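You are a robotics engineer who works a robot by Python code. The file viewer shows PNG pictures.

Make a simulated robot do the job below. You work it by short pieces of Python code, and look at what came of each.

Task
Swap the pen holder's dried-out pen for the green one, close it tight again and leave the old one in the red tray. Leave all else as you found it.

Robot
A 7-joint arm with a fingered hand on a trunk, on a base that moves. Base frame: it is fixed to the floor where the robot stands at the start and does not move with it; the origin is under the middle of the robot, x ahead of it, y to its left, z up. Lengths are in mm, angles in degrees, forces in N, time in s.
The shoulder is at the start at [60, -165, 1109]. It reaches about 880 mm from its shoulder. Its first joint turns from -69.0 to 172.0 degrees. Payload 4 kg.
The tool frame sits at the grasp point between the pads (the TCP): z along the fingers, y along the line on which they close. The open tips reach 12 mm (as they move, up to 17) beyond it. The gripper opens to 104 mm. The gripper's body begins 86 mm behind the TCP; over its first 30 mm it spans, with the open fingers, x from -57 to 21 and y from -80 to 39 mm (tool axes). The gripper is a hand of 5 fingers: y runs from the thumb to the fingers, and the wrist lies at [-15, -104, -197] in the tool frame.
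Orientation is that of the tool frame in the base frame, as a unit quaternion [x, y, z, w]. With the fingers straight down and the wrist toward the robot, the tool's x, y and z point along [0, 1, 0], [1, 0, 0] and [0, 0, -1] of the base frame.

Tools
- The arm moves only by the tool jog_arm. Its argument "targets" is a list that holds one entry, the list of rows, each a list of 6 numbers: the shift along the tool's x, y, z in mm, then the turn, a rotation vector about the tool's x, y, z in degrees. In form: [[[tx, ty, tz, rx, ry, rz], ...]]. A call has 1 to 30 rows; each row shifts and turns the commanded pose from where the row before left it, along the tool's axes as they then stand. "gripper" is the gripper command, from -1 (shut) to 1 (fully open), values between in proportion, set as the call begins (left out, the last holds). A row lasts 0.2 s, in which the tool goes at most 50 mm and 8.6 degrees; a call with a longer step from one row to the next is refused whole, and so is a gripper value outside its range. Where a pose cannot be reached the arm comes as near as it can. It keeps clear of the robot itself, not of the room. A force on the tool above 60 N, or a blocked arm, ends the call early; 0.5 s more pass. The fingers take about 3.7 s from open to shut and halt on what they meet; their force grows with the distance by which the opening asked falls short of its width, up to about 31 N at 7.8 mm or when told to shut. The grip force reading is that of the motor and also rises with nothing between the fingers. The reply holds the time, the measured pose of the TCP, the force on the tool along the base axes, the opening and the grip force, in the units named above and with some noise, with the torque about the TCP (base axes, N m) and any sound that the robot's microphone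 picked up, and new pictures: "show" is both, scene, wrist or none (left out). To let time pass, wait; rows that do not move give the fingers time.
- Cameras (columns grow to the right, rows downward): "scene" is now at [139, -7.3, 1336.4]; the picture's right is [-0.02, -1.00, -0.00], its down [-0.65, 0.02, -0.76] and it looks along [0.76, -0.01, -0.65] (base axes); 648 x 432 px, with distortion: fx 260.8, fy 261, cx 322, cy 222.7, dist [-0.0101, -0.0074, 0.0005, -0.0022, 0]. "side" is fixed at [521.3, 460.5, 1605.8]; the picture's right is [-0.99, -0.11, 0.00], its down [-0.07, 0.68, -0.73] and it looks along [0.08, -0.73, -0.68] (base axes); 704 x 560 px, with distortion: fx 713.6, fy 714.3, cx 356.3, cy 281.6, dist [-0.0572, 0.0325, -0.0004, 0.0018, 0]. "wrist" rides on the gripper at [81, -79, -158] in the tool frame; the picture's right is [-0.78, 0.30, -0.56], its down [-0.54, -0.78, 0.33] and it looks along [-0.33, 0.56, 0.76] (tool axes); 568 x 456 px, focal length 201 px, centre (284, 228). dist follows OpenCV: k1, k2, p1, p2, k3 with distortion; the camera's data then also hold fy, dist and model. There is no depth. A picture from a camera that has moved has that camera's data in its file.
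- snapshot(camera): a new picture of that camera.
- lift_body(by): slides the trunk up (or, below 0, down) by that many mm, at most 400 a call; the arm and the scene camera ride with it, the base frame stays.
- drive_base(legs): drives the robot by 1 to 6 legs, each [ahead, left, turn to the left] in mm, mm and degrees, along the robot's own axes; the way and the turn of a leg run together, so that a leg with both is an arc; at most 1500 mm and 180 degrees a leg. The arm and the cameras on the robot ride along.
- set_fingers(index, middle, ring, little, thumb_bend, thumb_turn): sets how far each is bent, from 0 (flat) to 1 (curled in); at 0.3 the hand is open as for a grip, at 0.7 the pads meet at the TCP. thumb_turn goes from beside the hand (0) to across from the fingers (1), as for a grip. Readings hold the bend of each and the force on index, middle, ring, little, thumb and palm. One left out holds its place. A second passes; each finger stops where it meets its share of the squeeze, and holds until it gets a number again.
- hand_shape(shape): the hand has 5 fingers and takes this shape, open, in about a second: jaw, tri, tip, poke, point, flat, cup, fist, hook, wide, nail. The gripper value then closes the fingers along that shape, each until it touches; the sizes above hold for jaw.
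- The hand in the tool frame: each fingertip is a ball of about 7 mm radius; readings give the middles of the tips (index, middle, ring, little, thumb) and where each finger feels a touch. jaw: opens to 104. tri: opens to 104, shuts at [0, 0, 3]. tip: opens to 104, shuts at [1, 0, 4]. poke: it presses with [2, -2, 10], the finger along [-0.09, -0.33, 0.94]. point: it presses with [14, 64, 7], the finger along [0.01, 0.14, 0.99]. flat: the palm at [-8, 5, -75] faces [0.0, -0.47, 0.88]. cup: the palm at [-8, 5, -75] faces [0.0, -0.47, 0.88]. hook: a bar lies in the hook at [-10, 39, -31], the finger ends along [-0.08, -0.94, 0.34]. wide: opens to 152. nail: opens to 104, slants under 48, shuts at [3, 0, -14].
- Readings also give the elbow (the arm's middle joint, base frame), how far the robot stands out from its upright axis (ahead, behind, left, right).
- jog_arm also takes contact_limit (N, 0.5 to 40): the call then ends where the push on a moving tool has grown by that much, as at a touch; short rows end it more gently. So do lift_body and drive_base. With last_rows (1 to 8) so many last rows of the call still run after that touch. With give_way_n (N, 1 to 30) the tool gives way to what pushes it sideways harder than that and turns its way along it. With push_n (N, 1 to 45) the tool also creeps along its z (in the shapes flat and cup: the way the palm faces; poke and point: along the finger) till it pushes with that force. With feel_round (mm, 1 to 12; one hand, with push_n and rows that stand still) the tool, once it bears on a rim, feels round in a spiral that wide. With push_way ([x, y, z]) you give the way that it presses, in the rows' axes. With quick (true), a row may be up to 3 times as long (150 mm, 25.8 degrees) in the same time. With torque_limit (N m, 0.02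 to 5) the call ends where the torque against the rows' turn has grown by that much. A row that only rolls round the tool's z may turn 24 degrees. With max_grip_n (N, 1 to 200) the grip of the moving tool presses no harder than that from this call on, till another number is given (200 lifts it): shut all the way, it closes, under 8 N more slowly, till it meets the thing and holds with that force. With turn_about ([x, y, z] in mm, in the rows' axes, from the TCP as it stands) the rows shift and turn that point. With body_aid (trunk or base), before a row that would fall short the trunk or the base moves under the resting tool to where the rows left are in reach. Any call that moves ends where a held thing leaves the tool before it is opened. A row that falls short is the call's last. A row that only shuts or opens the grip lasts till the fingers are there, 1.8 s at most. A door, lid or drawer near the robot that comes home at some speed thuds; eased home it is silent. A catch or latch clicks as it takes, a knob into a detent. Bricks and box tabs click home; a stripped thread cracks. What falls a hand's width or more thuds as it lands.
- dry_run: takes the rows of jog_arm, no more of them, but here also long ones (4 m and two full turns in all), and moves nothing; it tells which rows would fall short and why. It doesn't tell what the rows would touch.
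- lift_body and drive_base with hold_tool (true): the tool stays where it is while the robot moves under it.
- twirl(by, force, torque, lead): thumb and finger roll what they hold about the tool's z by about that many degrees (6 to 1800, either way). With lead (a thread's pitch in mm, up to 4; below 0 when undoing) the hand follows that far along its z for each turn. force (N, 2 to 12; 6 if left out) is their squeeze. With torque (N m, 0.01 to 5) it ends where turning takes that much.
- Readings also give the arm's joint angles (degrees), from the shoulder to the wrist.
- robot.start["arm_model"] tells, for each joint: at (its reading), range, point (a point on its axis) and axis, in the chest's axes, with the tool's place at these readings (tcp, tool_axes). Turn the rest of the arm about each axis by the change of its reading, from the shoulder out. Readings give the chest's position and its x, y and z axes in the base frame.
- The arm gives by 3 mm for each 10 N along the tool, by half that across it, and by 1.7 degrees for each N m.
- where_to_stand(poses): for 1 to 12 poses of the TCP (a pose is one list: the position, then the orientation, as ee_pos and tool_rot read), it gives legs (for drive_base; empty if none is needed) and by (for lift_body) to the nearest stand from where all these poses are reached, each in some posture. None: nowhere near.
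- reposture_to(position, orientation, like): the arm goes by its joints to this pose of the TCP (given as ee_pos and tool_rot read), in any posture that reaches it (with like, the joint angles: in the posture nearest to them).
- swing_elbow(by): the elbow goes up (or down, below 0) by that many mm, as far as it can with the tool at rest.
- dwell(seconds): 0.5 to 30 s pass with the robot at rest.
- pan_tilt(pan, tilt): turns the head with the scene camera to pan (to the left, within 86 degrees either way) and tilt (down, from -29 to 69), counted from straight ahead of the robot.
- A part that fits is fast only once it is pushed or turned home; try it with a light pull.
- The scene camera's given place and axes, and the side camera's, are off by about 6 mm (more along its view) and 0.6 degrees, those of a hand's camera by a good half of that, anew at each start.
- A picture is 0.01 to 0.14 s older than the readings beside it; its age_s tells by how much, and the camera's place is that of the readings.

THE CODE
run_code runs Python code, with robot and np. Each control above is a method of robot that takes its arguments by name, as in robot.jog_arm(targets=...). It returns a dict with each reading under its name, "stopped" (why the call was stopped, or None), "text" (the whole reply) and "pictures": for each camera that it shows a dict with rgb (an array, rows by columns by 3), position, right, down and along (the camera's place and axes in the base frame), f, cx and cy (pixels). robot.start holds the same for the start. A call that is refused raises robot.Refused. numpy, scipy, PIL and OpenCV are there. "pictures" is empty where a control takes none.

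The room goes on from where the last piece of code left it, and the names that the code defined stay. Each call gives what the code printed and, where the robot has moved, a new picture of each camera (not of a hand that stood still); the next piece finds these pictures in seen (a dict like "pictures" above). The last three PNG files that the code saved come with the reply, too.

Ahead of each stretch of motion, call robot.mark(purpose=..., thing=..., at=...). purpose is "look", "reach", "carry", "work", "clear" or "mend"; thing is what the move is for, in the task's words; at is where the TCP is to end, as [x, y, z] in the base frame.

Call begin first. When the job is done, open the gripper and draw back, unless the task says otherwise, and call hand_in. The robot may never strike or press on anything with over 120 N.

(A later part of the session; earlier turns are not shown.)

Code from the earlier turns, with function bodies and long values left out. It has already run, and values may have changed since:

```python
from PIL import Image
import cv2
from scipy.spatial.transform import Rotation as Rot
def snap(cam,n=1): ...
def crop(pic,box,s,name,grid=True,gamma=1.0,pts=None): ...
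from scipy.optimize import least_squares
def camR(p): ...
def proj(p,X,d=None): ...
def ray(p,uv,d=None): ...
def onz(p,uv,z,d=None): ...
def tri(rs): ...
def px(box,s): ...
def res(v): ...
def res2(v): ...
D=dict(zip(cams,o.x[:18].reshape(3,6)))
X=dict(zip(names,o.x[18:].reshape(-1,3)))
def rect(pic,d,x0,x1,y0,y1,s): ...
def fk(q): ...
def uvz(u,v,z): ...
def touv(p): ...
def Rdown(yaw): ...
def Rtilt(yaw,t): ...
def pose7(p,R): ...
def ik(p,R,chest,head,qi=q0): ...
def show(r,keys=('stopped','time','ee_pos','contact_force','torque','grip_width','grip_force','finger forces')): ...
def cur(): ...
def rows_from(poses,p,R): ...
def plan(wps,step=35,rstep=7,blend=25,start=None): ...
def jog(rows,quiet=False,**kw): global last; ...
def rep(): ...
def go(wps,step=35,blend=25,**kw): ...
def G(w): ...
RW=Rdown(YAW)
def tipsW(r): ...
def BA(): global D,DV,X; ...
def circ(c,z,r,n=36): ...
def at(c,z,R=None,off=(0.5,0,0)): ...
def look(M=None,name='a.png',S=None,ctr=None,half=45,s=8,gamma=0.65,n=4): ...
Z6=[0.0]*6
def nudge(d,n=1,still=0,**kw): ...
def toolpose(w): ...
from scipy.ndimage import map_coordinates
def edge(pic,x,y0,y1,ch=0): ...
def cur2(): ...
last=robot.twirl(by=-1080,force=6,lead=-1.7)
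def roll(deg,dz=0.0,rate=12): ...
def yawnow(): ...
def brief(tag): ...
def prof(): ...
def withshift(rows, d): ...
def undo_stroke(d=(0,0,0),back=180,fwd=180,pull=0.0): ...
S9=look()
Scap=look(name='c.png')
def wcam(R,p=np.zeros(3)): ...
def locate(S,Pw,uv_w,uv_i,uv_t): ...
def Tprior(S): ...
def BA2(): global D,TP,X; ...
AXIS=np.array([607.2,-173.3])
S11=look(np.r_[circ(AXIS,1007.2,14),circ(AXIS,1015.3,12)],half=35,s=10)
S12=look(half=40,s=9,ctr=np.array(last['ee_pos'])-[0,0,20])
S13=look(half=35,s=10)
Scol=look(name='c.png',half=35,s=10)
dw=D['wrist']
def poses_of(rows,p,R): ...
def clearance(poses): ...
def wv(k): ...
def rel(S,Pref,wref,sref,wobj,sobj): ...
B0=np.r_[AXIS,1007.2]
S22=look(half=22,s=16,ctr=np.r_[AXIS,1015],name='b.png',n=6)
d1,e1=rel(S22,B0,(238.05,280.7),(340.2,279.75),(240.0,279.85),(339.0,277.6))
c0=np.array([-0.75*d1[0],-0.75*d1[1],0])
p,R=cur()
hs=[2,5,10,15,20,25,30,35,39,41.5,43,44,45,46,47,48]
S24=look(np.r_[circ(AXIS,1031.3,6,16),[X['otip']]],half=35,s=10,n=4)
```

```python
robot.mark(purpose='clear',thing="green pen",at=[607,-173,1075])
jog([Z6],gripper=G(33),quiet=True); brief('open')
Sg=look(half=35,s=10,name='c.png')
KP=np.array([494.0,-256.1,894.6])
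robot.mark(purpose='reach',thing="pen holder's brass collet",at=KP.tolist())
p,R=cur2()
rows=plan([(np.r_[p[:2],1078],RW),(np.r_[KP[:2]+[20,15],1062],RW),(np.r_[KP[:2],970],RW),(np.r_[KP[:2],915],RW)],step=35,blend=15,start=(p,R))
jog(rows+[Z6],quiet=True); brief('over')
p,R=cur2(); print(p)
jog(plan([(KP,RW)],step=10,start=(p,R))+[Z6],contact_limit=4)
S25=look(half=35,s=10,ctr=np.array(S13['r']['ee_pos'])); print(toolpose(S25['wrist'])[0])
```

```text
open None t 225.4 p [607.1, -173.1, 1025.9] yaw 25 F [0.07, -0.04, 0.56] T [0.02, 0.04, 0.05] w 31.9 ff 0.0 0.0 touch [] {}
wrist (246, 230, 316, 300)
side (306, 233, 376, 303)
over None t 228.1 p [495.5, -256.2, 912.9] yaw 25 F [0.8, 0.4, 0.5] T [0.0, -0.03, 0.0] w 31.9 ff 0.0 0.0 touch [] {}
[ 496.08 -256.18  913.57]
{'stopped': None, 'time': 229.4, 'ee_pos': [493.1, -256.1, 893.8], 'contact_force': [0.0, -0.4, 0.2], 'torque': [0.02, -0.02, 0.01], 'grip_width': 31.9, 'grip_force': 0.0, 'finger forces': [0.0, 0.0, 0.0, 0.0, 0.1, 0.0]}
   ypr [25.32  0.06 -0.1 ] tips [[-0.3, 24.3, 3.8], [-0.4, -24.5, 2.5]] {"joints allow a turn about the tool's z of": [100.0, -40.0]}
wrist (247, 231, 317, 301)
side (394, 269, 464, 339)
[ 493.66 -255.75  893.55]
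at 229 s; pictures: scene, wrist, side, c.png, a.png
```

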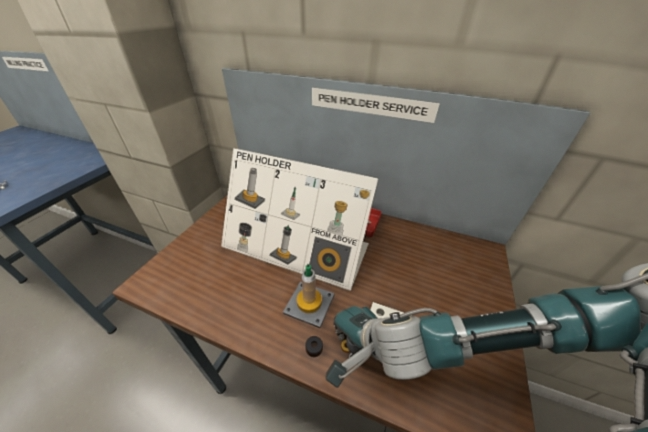

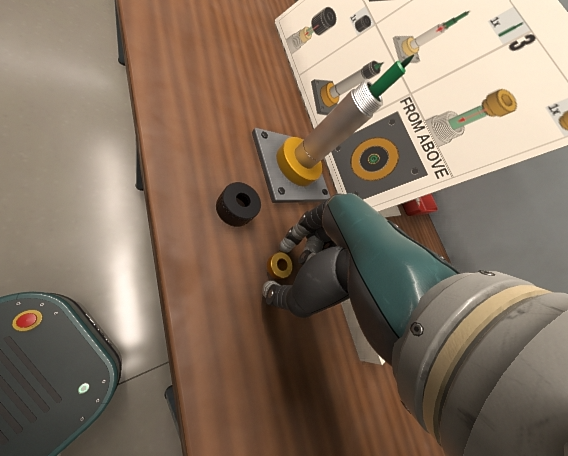

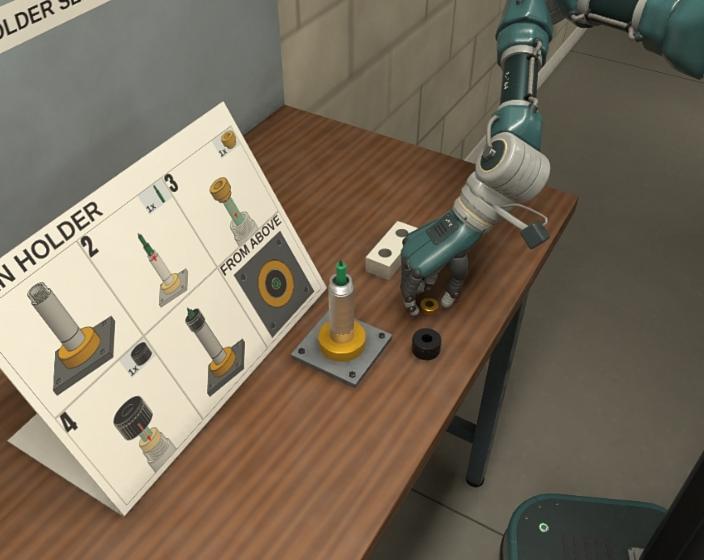

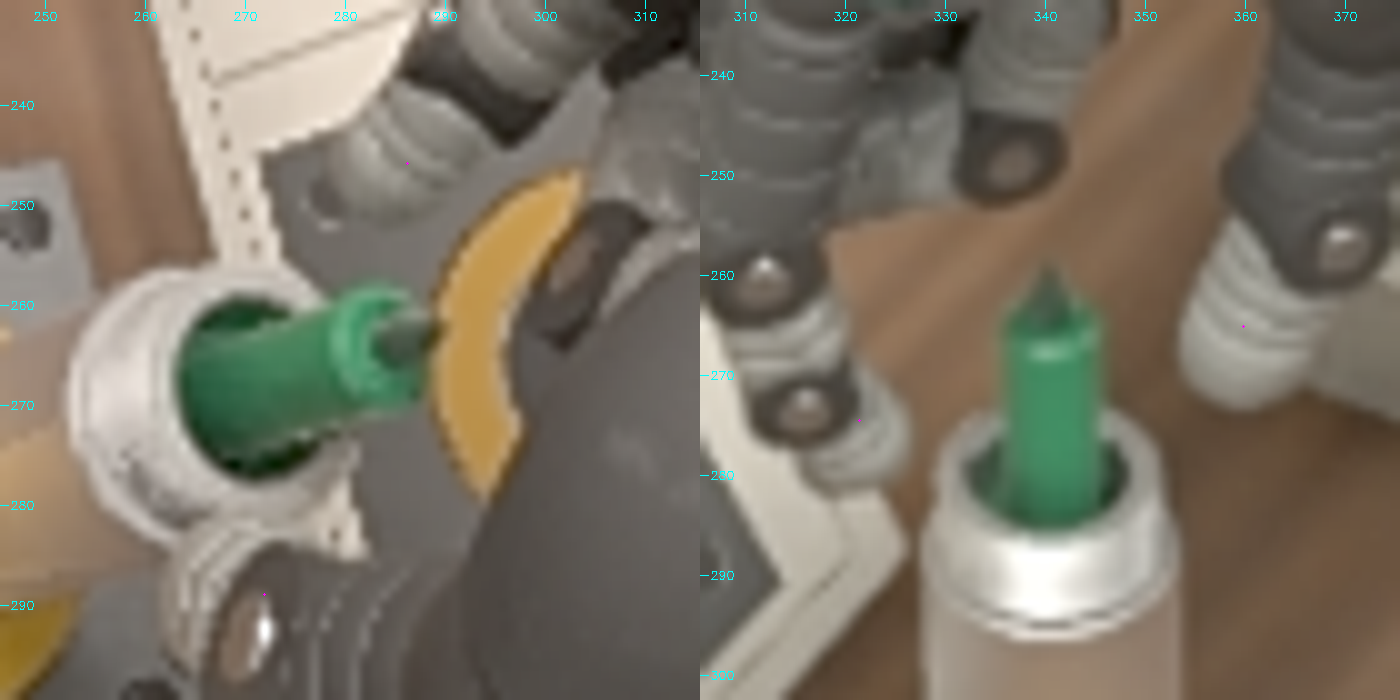

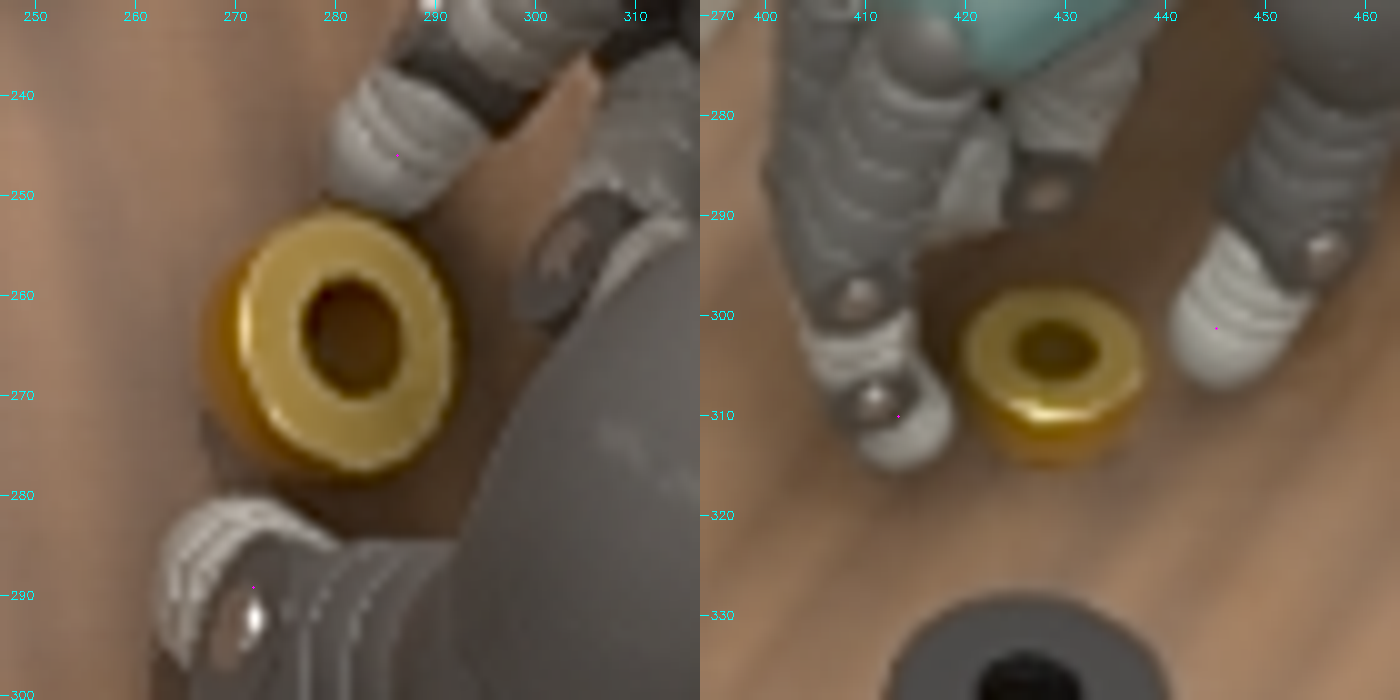

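```python
nudge([0.7,0,0.7],gripper=G(28),quiet=True)
jog([Z6]*2,gripper=-1,max_grip_n=6,quiet=True); brief('grip')
S26=look(half=35,s=10,name='b.png')
tt=[t for t in last.get('touch',[]) if t is not None]
assert len(tt)==2 and 20<tt[0][1]-tt[1][1]<27
robot.mark(purpose='carry',thing="pen holder's brass collet",at=[607,-173,1016])
p,R=cur2()
rows=plan([(np.r_[p[:2],1000],RW),(np.r_[p[:2]+[30,22],1085],RW),(np.r_[AXIS,1085],RW),(np.r_[AXIS,1059],RW)],step=32,blend=18,start=(p,R))
jog(rows+[Z6]*3)
S27=look(half=28,s=13,ctr=np.r_[AXIS,1048],n=6); print(toolpose(S27['wrist'])[0])
```

```text
grip None t 231.4 p [492.7, -253.9, 894.9] yaw 25 F [-0.14, -0.08, 0.19] T [-0.01, -0.01, -0.03] w 19.5 ff 5.4 5.4 touch [[0.6, 11.2, 5.3], [-0.6, -13.1, 3.0]] {}
wrist (246, 228, 316, 298)
side (395, 270, 465, 340)
{'stopped': None, 'time': 234.6, 'ee_pos': [608.4, -174.0, 1061.2], 'contact_force': [-0.8, 0.6, -0.4], 'torque': [0.02, 0.02, 0.01], 'grip_width': 19.5, 'grip_force': 6.2, 'finger forces': [5.4, 0.1, 0.0, 0.0, 5.5, 0.1]}
   ypr [25.07 -0.38  0.17] tips [[0.3, 15.9, 3.9], [0.3, -17.1, 2.7]] {'mean force': [-0.21, 0.33, -0.54], 'touch': [[0.9, 12.1, 4.3], None, None, None, [-0.9, -11.3, 2.4]], "joints allow a turn about the tool's z of": [130.0, -200.0]}
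wrist (244, 240, 300, 296)
side (312, 226, 368, 282)
[ 609.64 -173.97 1061.53]
at 235 s; pictures: scene, wrist, side, b.png, a.png
```

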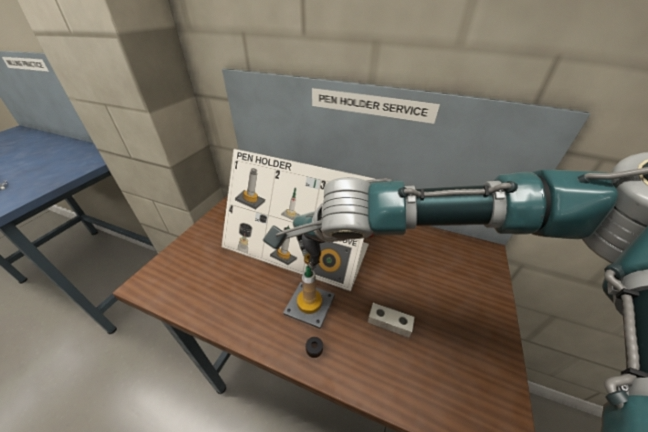

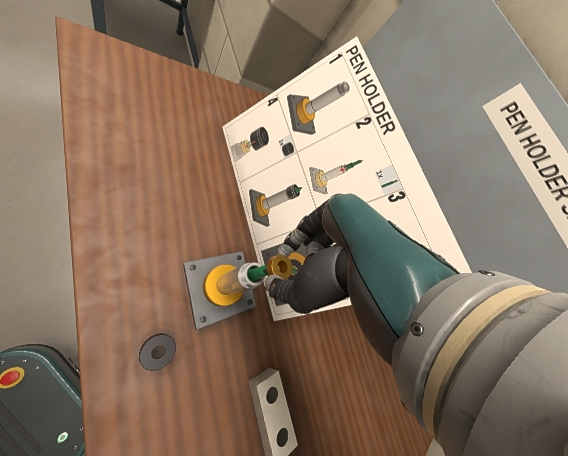

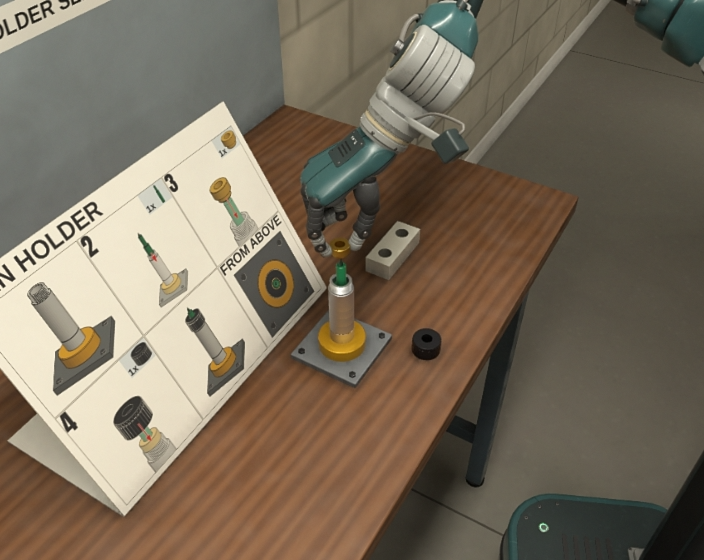

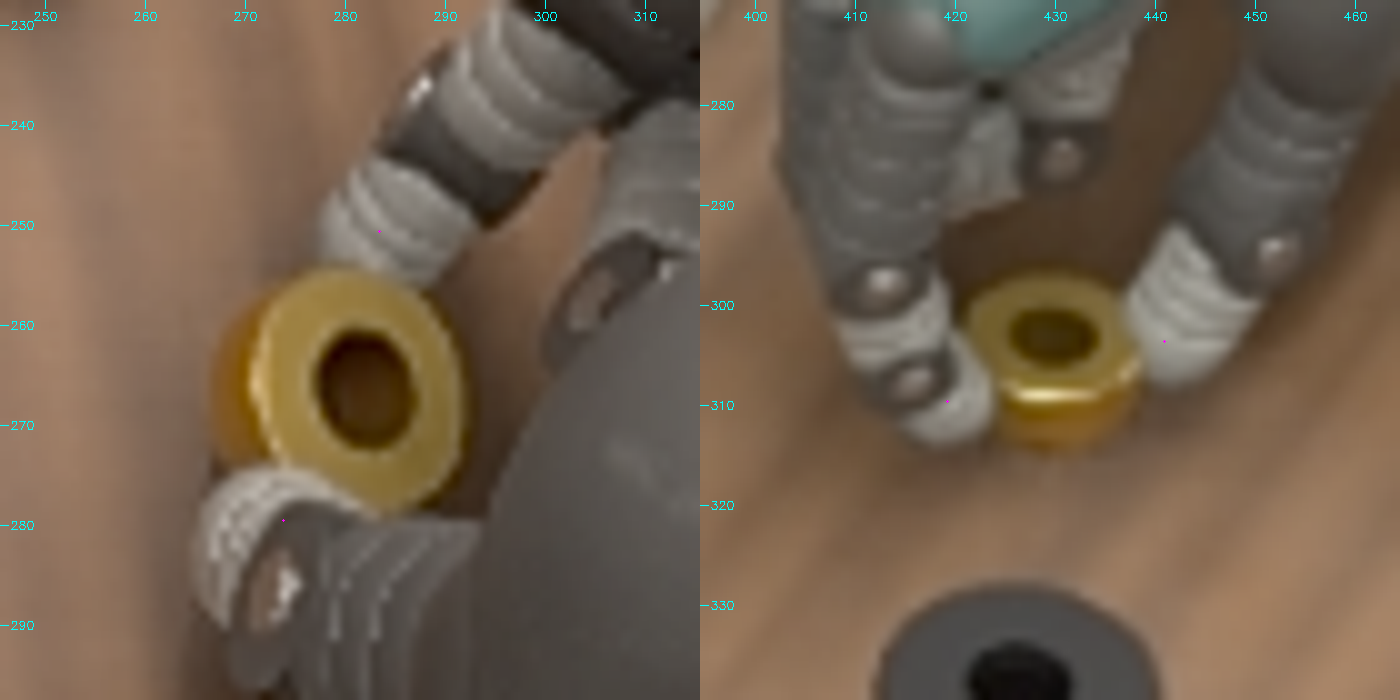

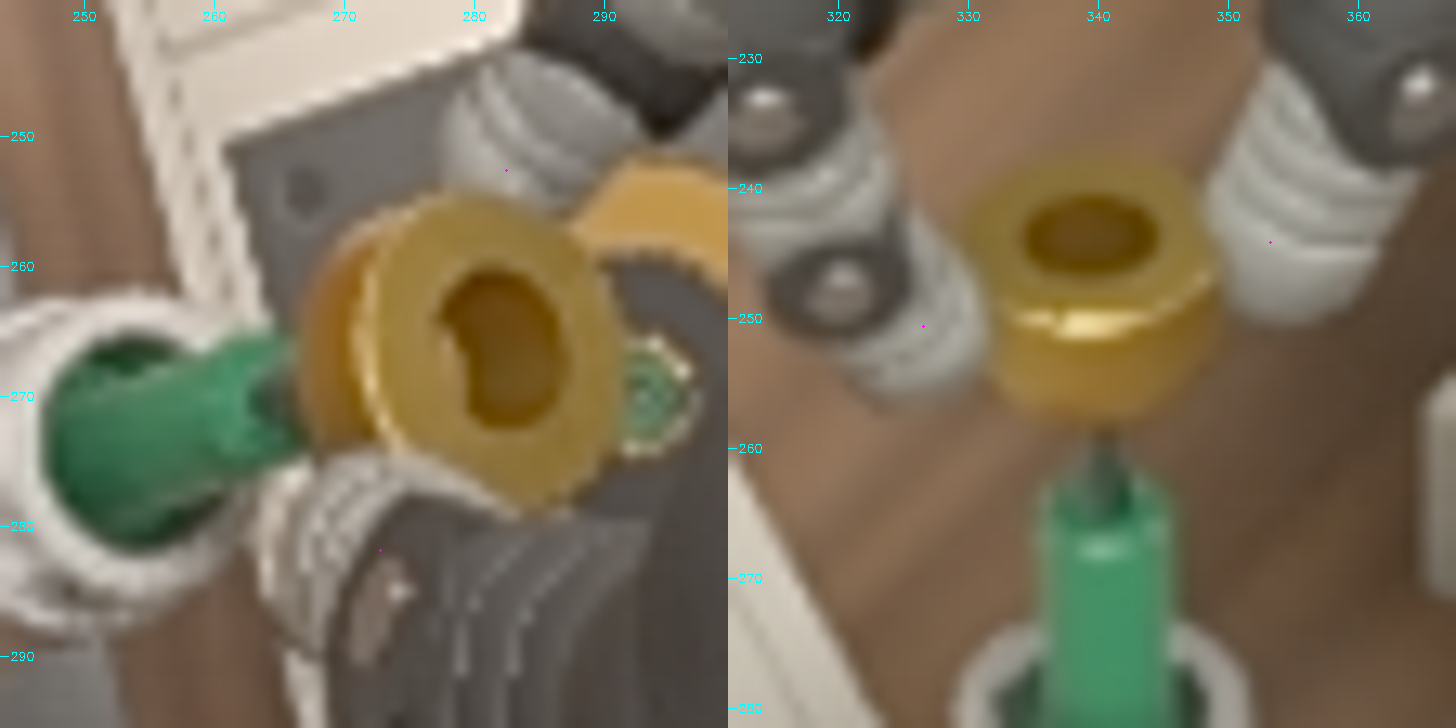

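```python
def edgepts(img,c0,r0,r1,sign,chw=(0.3,0.6,0.1),n=48,angs=None):
    g=np.asarray(img,float)@np.array(chw); out=[]
    rr=np.arange(r0,r1,0.05)
    for t in (np.linspace(0,2*np.pi,n,endpoint=False) if angs is None else np.radians(angs)):
        v=map_coordinates(g,[c0[1]+rr*np.sin(t),c0[0]+rr*np.cos(t)],order=3)
        dv=sign*np.gradient(v); i=np.argmax(dv); w_=np.clip(dv-0.5*dv[i],0,None)*(abs(rr-rr[i])<1.2); r=(rr*w_).sum()/w_.sum()
        out.append((c0[0]+r*np.cos(t),c0[1]+r*np.sin(t)))
    return np.array(out)
def fitcircle(sets,P0,r0):
    # sets: (picture, offsets, points); one centre per camera in the plane, common normal and radius
    def f(v):
        n=np.array([v[0],v[1],1.0]); n/=np.linalg.norm(n); r=[]
        for j,(rays) in enumerate(RS):
            C=P0+np.r_[v[3+2*j:5+2*j],0]
            for c_,d_ in rays:
                q=c_+d_*((C-c_)@n)/(d_@n); r.append(np.linalg.norm(q-C)-v[2])
        return np.array(r)
    RS=[[ray(pic,q,d) for q in pts] for pic,d,pts in sets]
    o=least_squares(f,np.r_[0,0,r0,np.zeros(2*len(sets))],loss='cauchy',f_scale=0.15)
    return np.degrees(np.arctan(o.x[:2])),o.x[2],[proj(s_[0],P0+np.r_[o.x[3+2*j:5+2*j],0],s_[1])[0] for j,s_ in enumerate(sets)],np.median(abs(o.fun))
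for nm,S,cw,cs in (('S12',S12,(280.5,265.2),(340.7,243.1)),('Scol',Scol,(280.6,265.3),(429,303.5)),('S25',S25,(281.6,264.2),(429,303.5)),('S26',S26,(282,266.4),(429.7,303.2)),('S27',S27,(282,266.4),(339.4,243.6))):
    P0=np.array(S['r']['ee_pos'])-[0,0,0.7]
    ew=edgepts(S['wrist']['rgb'],cw,3.8,7.5,1); es=edgepts(S['side']['rgb'],cs,1.8,6.2,1)
    es=np.array([q for q in es if q[1]-cs[1]<4.3])
    print(nm,fitcircle([(S['wrist'],dw,ew),(S['side'],D['side'],es)],P0,6.3)); print('    side only',fitcircle([(S['side'],D['side'],es)],P0,6.3)[:2],'wrist only',fitcircle([(S['wrist'],dw,ew)],P0,6.3)[:2])
```

```text
S12 (array([0.96, 1.67]), np.float64(6.196983626122156), [array([280.54, 265.23]), array([340.82, 243.13])], np.float64(0.06304280804816331))
    side only (array([0.96, 2.54]), np.float64(6.140839425660678)) wrist only (array([1.24, 0.  ]), np.float64(6.235174770985942))
Scol (array([ 0.82, -0.01]), np.float64(6.155947913745669), [array([280.7 , 265.18]), array([429.09, 303.61])], np.float64(0.07432607614547937))
    side only (array([1.68, 1.85]), np.float64(6.041510190119839)) wrist only (array([-70.07,  47.72]), np.float64(6.191963376879166))
S25 (array([-0.11,  0.32]), np.float64(6.131152381903424), [array([281.8 , 264.16]), array([429.09, 303.61])], np.float64(0.06200794372427332))
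    side only (array([26.65, 88.28]), np.float64(6.008221155728368)) wrist only (array([-68.7 ,  45.11]), np.float64(6.108948677337025))
S26 (array([ 2.05, -2.37]), np.float64(6.201099063190834), [array([282.1, 266.4]), array([429.92, 303.22])], np.float64(0.08302664628261702))
    side only (array([90., 90.]), np.float64(6.143756706120204)) wrist only (array([-0.21, -0.23]), np.float64(6.056107015784892))
S27 (array([ 0.88, -0.23]), np.float64(6.187343437779466), [array([282.17, 266.27]), array([339.39, 243.79])], np.float64(0.06518702162713108))
    side only (array([-90.,  90.]), np.float64(5.897344505135586)) wrist only (array([-80.15,  67.79]), np.float64(6.204154433203891))
at 235 s; pictures: none, as the robot has not moved
```

```python
ims=[]
for nm,S,cw,cs in (('S12',S12,(280.54,265.23),(340.82,243.13)),('S27',S27,(282.17,266.27),(339.39,243.79))):
    ew=edgepts(S['wrist']['rgb'],cw,3.8,7.5,1); es=edgepts(S['side']['rgb'],cs,1.8,6.0,1)
    es2=edgepts(S['side']['rgb'],cs,1.8,4.9,1); es=np.array([q if abs(q[0]-cs[0])>3.6 and abs(q[1]-cs[1])<3 else q2 for q,q2 in zip(es,es2)])
    print(nm,cv2.fitEllipse(ew.astype(np.float32)),cv2.fitEllipse(es.astype(np.float32)))
    zc=S['r']['ee_pos'][2]-0.3; row=[]
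    for cam_,cc,d in (('wrist',cw,dw),('side',cs,D['side'])):
        C=onz(S[cam_],cc,zc,d); print('  ',cam_,C)
        M=np.r_[circ(C,zc,6.2,20),circ(C,zc,12),circ(C,zc-8,12),circ(C,zc-12.5,9.3,24)]
        bx=(int(cc[0])-17,int(cc[1])-15,int(cc[0])+17,int(cc[1])+19)
        row.append(crop(S[cam_],bx,16,None,gamma=0.7,pts=proj(S[cam_],M,d)))
    ims.append(np.hstack(row))
Image.fromarray(np.vstack(ims)).save('a.png')
```

```text
S12 ((280.52496337890625, 265.1792297363281), (9.97272777557373, 12.730452537536621), 157.47291564941406) ((340.8511962890625, 243.12637329101562), (7.03908109664917, 10.540546417236328), 87.12893676757812)
   wrist [ 606.8  -173.13 1065.2 ]
   side [ 606.49 -173.11 1065.2 ]
S27 ((282.4205627441406, 266.2431945800781), (9.050722122192383, 13.204294204711914), 162.00958251953125) ((339.3941650390625, 243.740966796875), (6.567444324493408, 10.595232963562012), 88.61713409423828)
   wrist [ 610.1  -176.16 1060.9 ]
   side [ 608.68 -176.78 1060.9 ]
at 235 s; pictures: a.png
```

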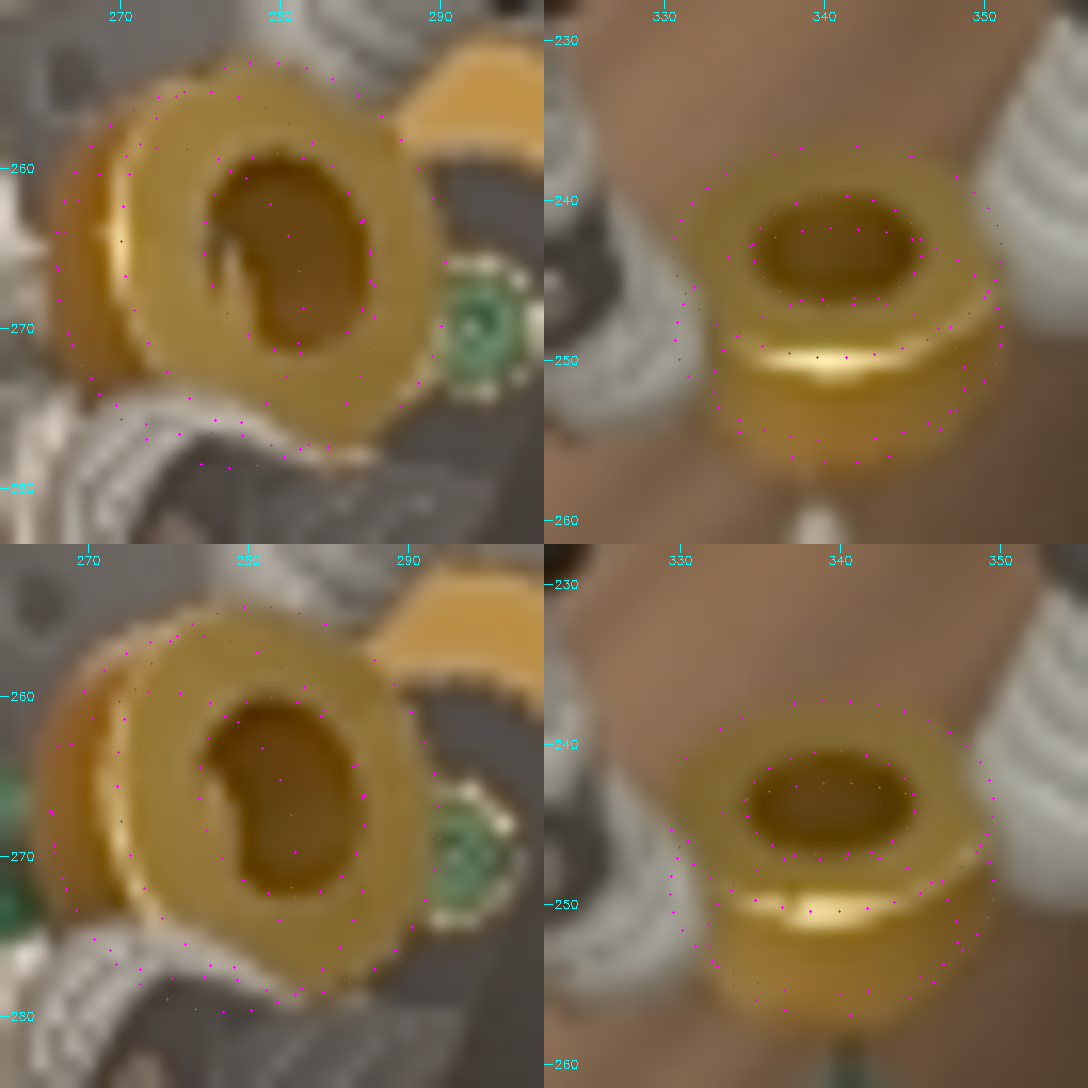

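```python
dn,en=rel(S27,B0,(254.05,273.55),(340.2,279.75),(264.6,270.2),(340.5,265.0)); print('neck',dn,en)
dc,ec=rel(S27,B0,(254.05,273.55),(340.2,279.75),(282.17,266.27),(339.39,243.77)); print('collet',dc,ec)
dn0,_=rel(Sg,B0,(271.3,268.0),(340.2,279.75),(283.3,264.0),(340.5,265.0)); print('neck (earlier)',dn0,_)
NECK=(dn+dn0)/2
mv=NECK+[0,0,12.8+3.0]-dc; print(mv)
p,R=cur(); R2=R@Rot.from_euler('y',-3.8,degrees=True).as_matrix()
jog(rows_from([(p+mv*[0.6,0.6,0.15],R@Rot.from_euler('y',-2,degrees=True).as_matrix()),(p+mv*[1,1,0.4],R2),(p+mv*[1,1,0.75],R2),(p+mv,R2)],p,R)+[Z6]*3)
S28=look(half=28,s=13,ctr=np.r_[AXIS,1034],n=6); print(toolpose(S28['wrist'])[0])
```

```text
neck [-0.22 -0.32 24.45] 0.5260861973998038
collet [ 0.91 -2.96 55.34] 0.35637713527123854
neck (earlier) [-0.82  0.14 24.19] 0.2483193414721042
[ -1.44   2.87 -15.22]
{'stopped': None, 'time': 236.1, 'ee_pos': [604.8, -171.1, 1044.6], 'contact_force': [1.1, 0.2, -1.3], 'torque': [0.04, 0.05, 0.02], 'grip_width': 19.5, 'grip_force': 5.6, 'finger forces': [5.4, 0.1, 0.0, 0.0, 5.3, 0.0]}
   ypr [25.11 -1.86 -3.49] tips [[0.3, 15.9, 3.9], [0.3, -17.1, 2.7]] {'mean force': [0.26, -0.05, 0.08], 'touch': [[1.4, 13.0, 3.9], None, None, None, [-1.3, -11.5, 2.5]], "joints allow a turn about the tool's z of": [150.0, -210.0]}
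wrist (250, 240, 306, 296)
side (313, 235, 369, 291)
[ 606.22 -170.4  1043.48]
at 236 s; pictures: scene, wrist, side, a.png
```

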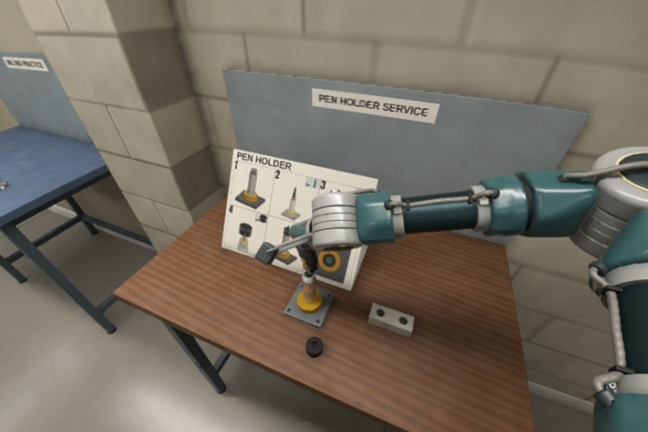

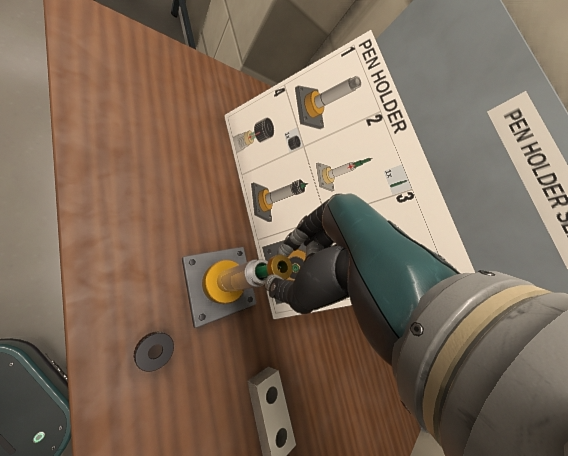

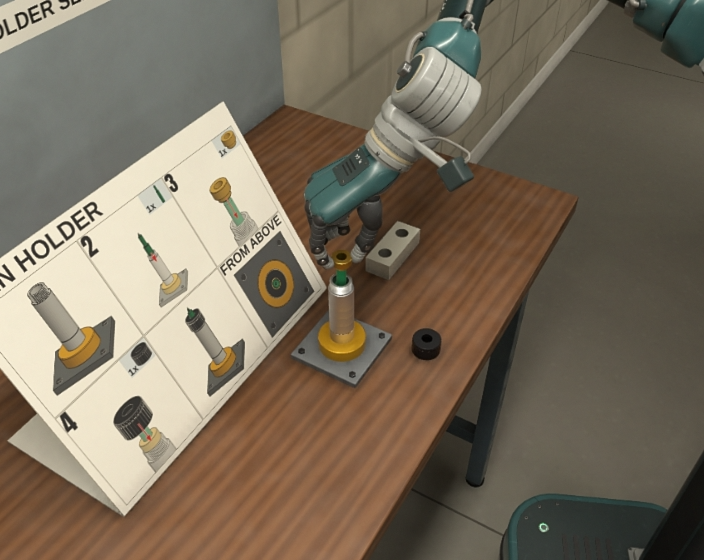

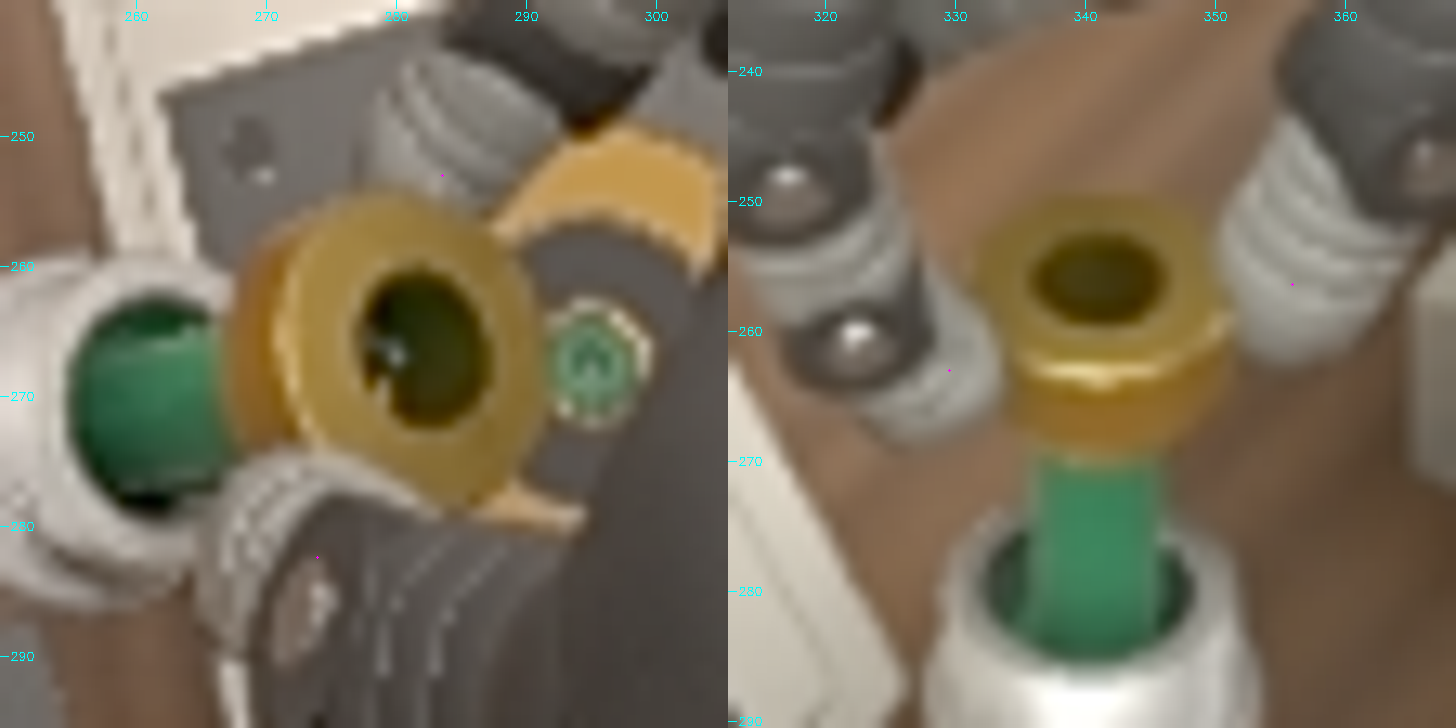

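```python
dc,ec=rel(S28,B0,(262.0,270.7),(340.2,279.75),(282.2,266.3),(341.0,256.0)); print('collet',dc,ec)
dt,et=rel(S28,B0,(262.0,270.7),(340.2,279.75),(280.6,266.4),(340.3,258.2)); print('tip',dt,et)
c0=np.clip(np.r_[(NECK[:2]+dt[:2])/2-dc[:2],0],-1,1); print(c0)
p,R=cur()
jog(rows_from([(p+c0+[0,0,-h],R) for h in (0.2,1,1.8,2.6,3.5,4.5,6,8)],p,R),contact_limit=2.5)
S29=look(half=28,s=13,ctr=np.r_[AXIS,1030],n=4); print(toolpose(S29['wrist'])[0])
```

```text
collet [-1.4  -0.21 38.5 ] 0.0356917546320392
tip [-0.49 -0.31 34.87] 0.00520529347059366
[0.9 0.  0. ]
{'stopped': None, 'time': 238.3, 'ee_pos': [606.5, -170.6, 1038.4], 'contact_force': [-0.3, -0.4, 0.6], 'torque': [0.01, 0.0, 0.0], 'grip_width': 19.5, 'grip_force': 5.5, 'finger forces': [5.4, 0.1, 0.1, 0.0, 5.4, 0.0]}
   ypr [25.11 -1.86 -3.49] tips [[0.3, 15.9, 3.9], [0.3, -17.1, 2.7]] {'touch': [[0.4, 11.7, 4.4], None, None, None, [-0.9, -12.2, 3.0]], "joints allow a turn about the tool's z of": [140.0, -210.0]}
wrist (249, 239, 305, 295)
side (313, 237, 369, 293)
[ 607.1  -171.81 1038.36]
at 238 s; pictures: scene, wrist, side, a.png
```

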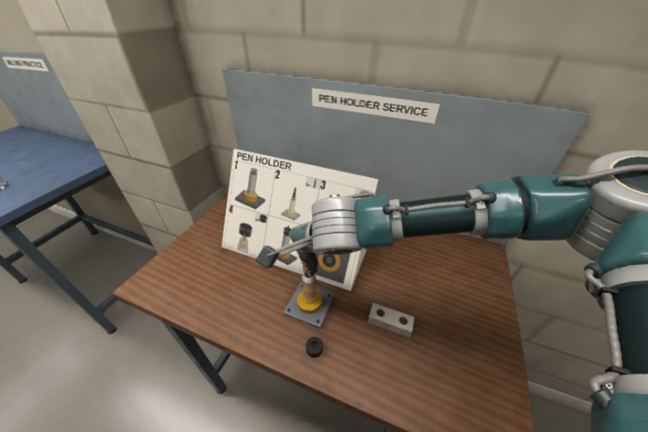

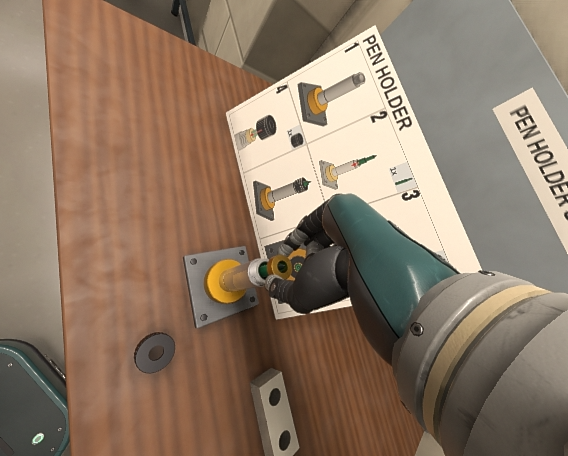

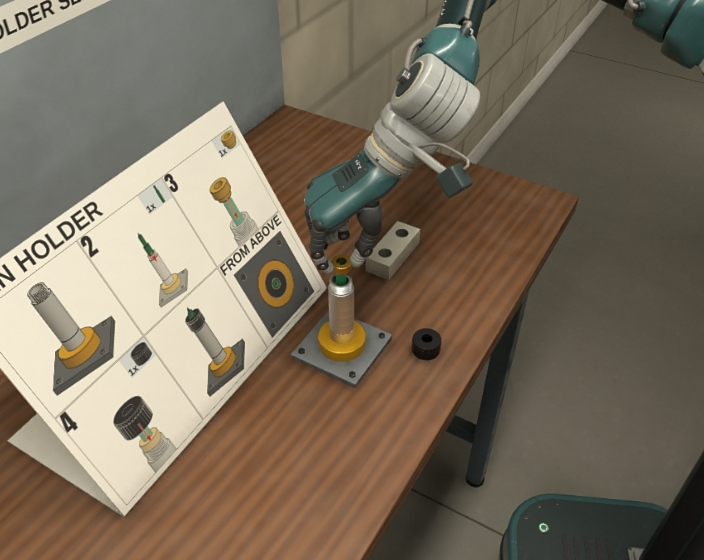

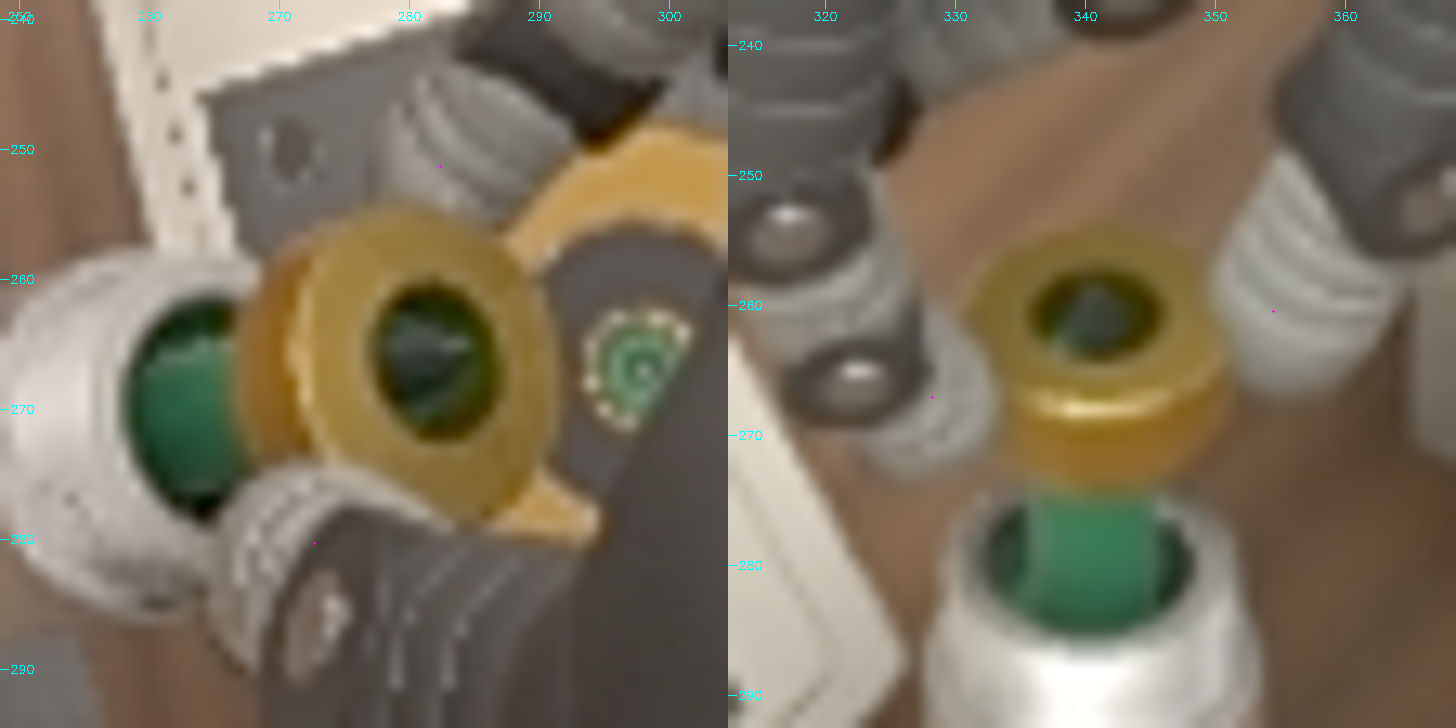

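```python
p,R=cur()
hs=[3,7,11,15,17,18.5,20,21,22,23,24,25,26,27]
jog(rows_from([(p+np.array([0.4,0,0])*min(1,h/12)+[0,0,-h],R) for h in hs],p,R),contact_limit=3.5)
S30=look(np.r_[circ(AXIS,1007.2,14),circ(AXIS,1015.3,12)],half=35,s=10,ctr=np.array(S11['r']['ee_pos']),n=4); print(toolpose(S30['wrist'])[0])
for S in (S11,S30): print(S['side']['rgb'][274:292,338:343,2].mean(1).round(),S['side']['rgb'][274:292,338:343,0].mean(1).round())
```

```text
{'stopped': "stopped in row 12: the force on the tool changed by as much as was asked; the commanded pose now lies on the row's line, as far along as the tool got", 'time': 241.3, 'ee_pos': [607.8, -170.5, 1013.6], 'contact_force': [0.3, -0.7, 0.5], 'torque': [0.01, 0.0, -0.01], 'grip_width': 20.0, 'grip_force': 5.7, 'finger forces': [6.0, 0.0, 0.0, 0.0, 5.5, 0.1]}
   ypr [25.11 -1.86 -3.49] tips [[0.3, 15.9, 3.9], [0.3, -17.1, 2.7]] {'touch': [[-0.2, 11.4, 3.6], None, None, None, [-1.5, -12.5, 2.5]], "joints allow a turn about the tool's z of": [120.0, -210.0], 'stopped in row 12': "the force on the tool changed by as much as was asked; the commanded pose now lies on the row's line, as far along as the tool got"}
wrist (249, 232, 319, 302)
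side (305, 239, 375, 309)
[ 607.02 -170.21 1014.22]
[ 87.  83.  74.  61.  42.  25.  34. 113.  28.  12.  21.  26.  58. 168. 252. 249. 244. 238.] [106. 103. 102. 104. 105. 104. 127. 215. 128. 106. 109. 102. 113. 199. 255. 255. 251. 247.]
[ 46.  43.  39.  32.  33.  27.  15.  46.  75.  15.  17.  23.  45. 149. 251. 248. 242. 236.] [ 27.  25.  27.  36.  62.  79.  83. 129. 169. 110. 105. 102. 105. 186. 255. 255. 251. 246.]
at 241 s; pictures: scene, wrist, side, a.png
```

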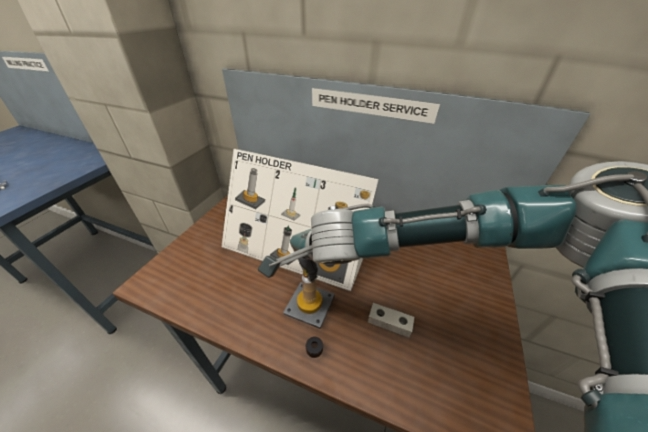

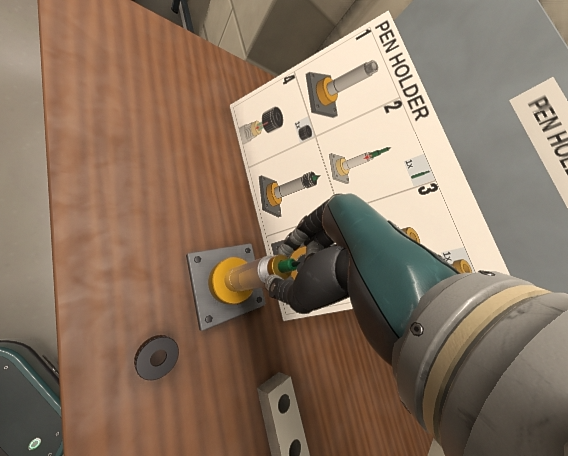

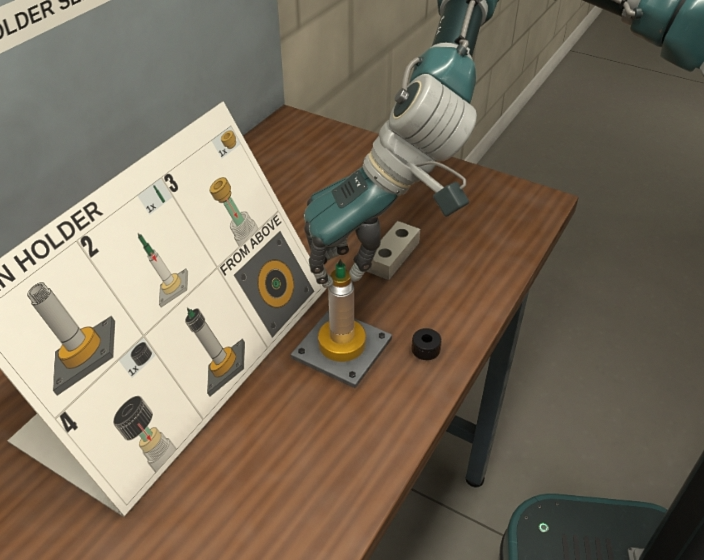

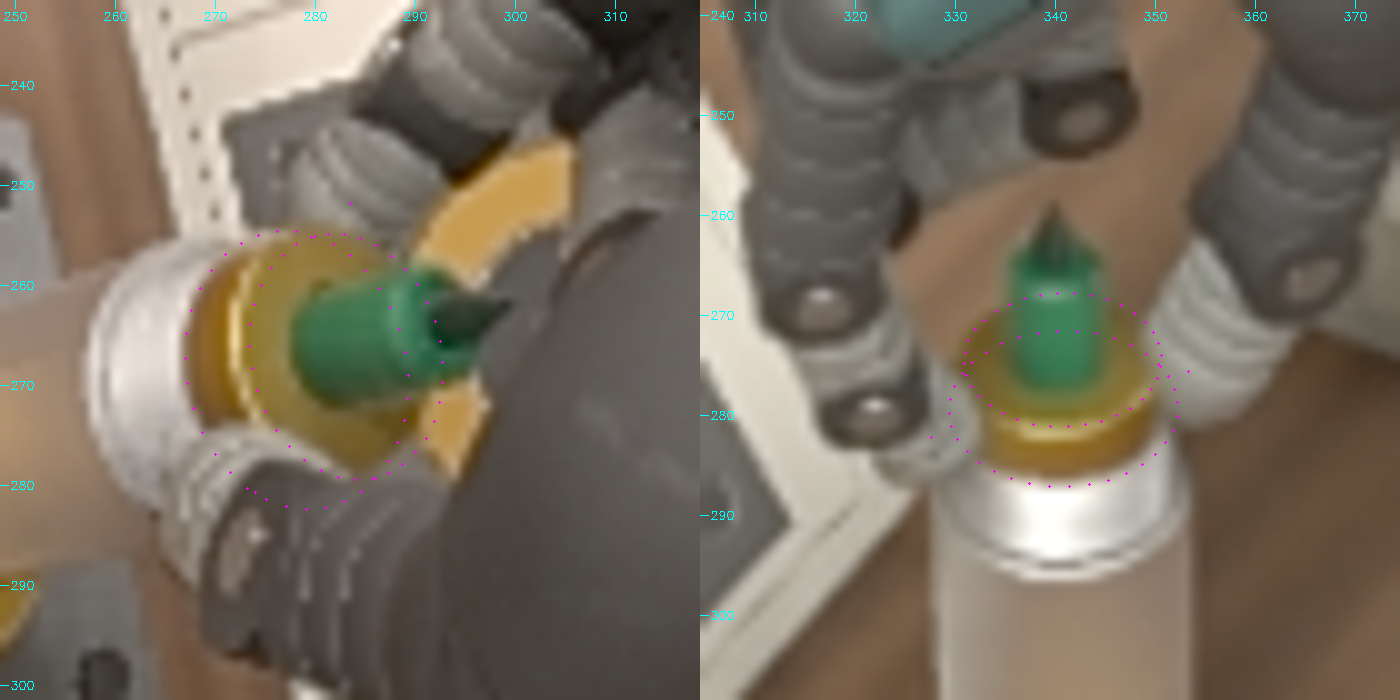

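```python
robot.mark(purpose='clear',thing="pen holder's brass collet",at=[607,-171,1078])
jog([Z6],gripper=G(40),quiet=True); brief('open')
CP=np.array([496.2,-183.0,896.0])
robot.mark(purpose='reach',thing="pen holder's cap",at=CP.tolist())
p,R=cur2()
rows=plan([(np.r_[p[:2],1078],RW),(np.r_[CP[:2]+[15,0],1064],RW),(np.r_[CP[:2],980],RW),(np.r_[CP[:2],925],RW)],step=35,blend=15,start=(p,R))
jog(rows+[Z6],gripper=G(50),quiet=True); brief('over')
p,R=cur2(); print(p)
p=0.6*p+0.4*np.r_[CP[:2],925]
jog(plan([(CP,RW)],step=12,start=(p,R))+[Z6])
S31=look(ctr=np.array(Scap['r']['ee_pos'])); print(toolpose(S31['wrist'])[0])
A=crop(S9['wrist'],(380,120,470,200),8,None); B=crop(S31['wrist'],(380,120,470,200),8,None); Image.fromarray(np.hstack([A,B])).save('b.png')
```

```text
open None t 242.9 p [607.7, -170.6, 1013.2] yaw 25 F [-0.07, -0.12, 0.24] T [-0.01, -0.02, 0.02] w 39.8 ff 0.0 0.1 touch [] {}
over None t 245.5 p [495.8, -183.5, 924.9] yaw 25 F [0.0, 0.8, 0.5] T [0.02, 0.01, -0.02] w 48.5 ff 0.1 0.1 touch [] {}
[ 495.79 -183.47  925.26]
{'stopped': None, 'time': 246.8, 'ee_pos': [495.8, -182.4, 896.5], 'contact_force': [0.2, -0.6, 0.4], 'torque': [0.01, -0.03, -0.01], 'grip_width': 48.5, 'grip_force': 0.1, 'finger forces': [0.1, 0.0, 0.1, 0.1, 0.0, 0.0]}
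   ypr [24.91  0.13  0.22] tips [[0.0, 32.2, 3.6], [-0.6, -31.9, 3.3]] {"joints allow a turn about the tool's z of": [100.0, -50.0]}
wrist (236, 220, 326, 310)
side (380, 296, 470, 386)
[ 497.23 -182.99  897.34]
at 247 s; pictures: scene, wrist, side, a.png, b.png
```

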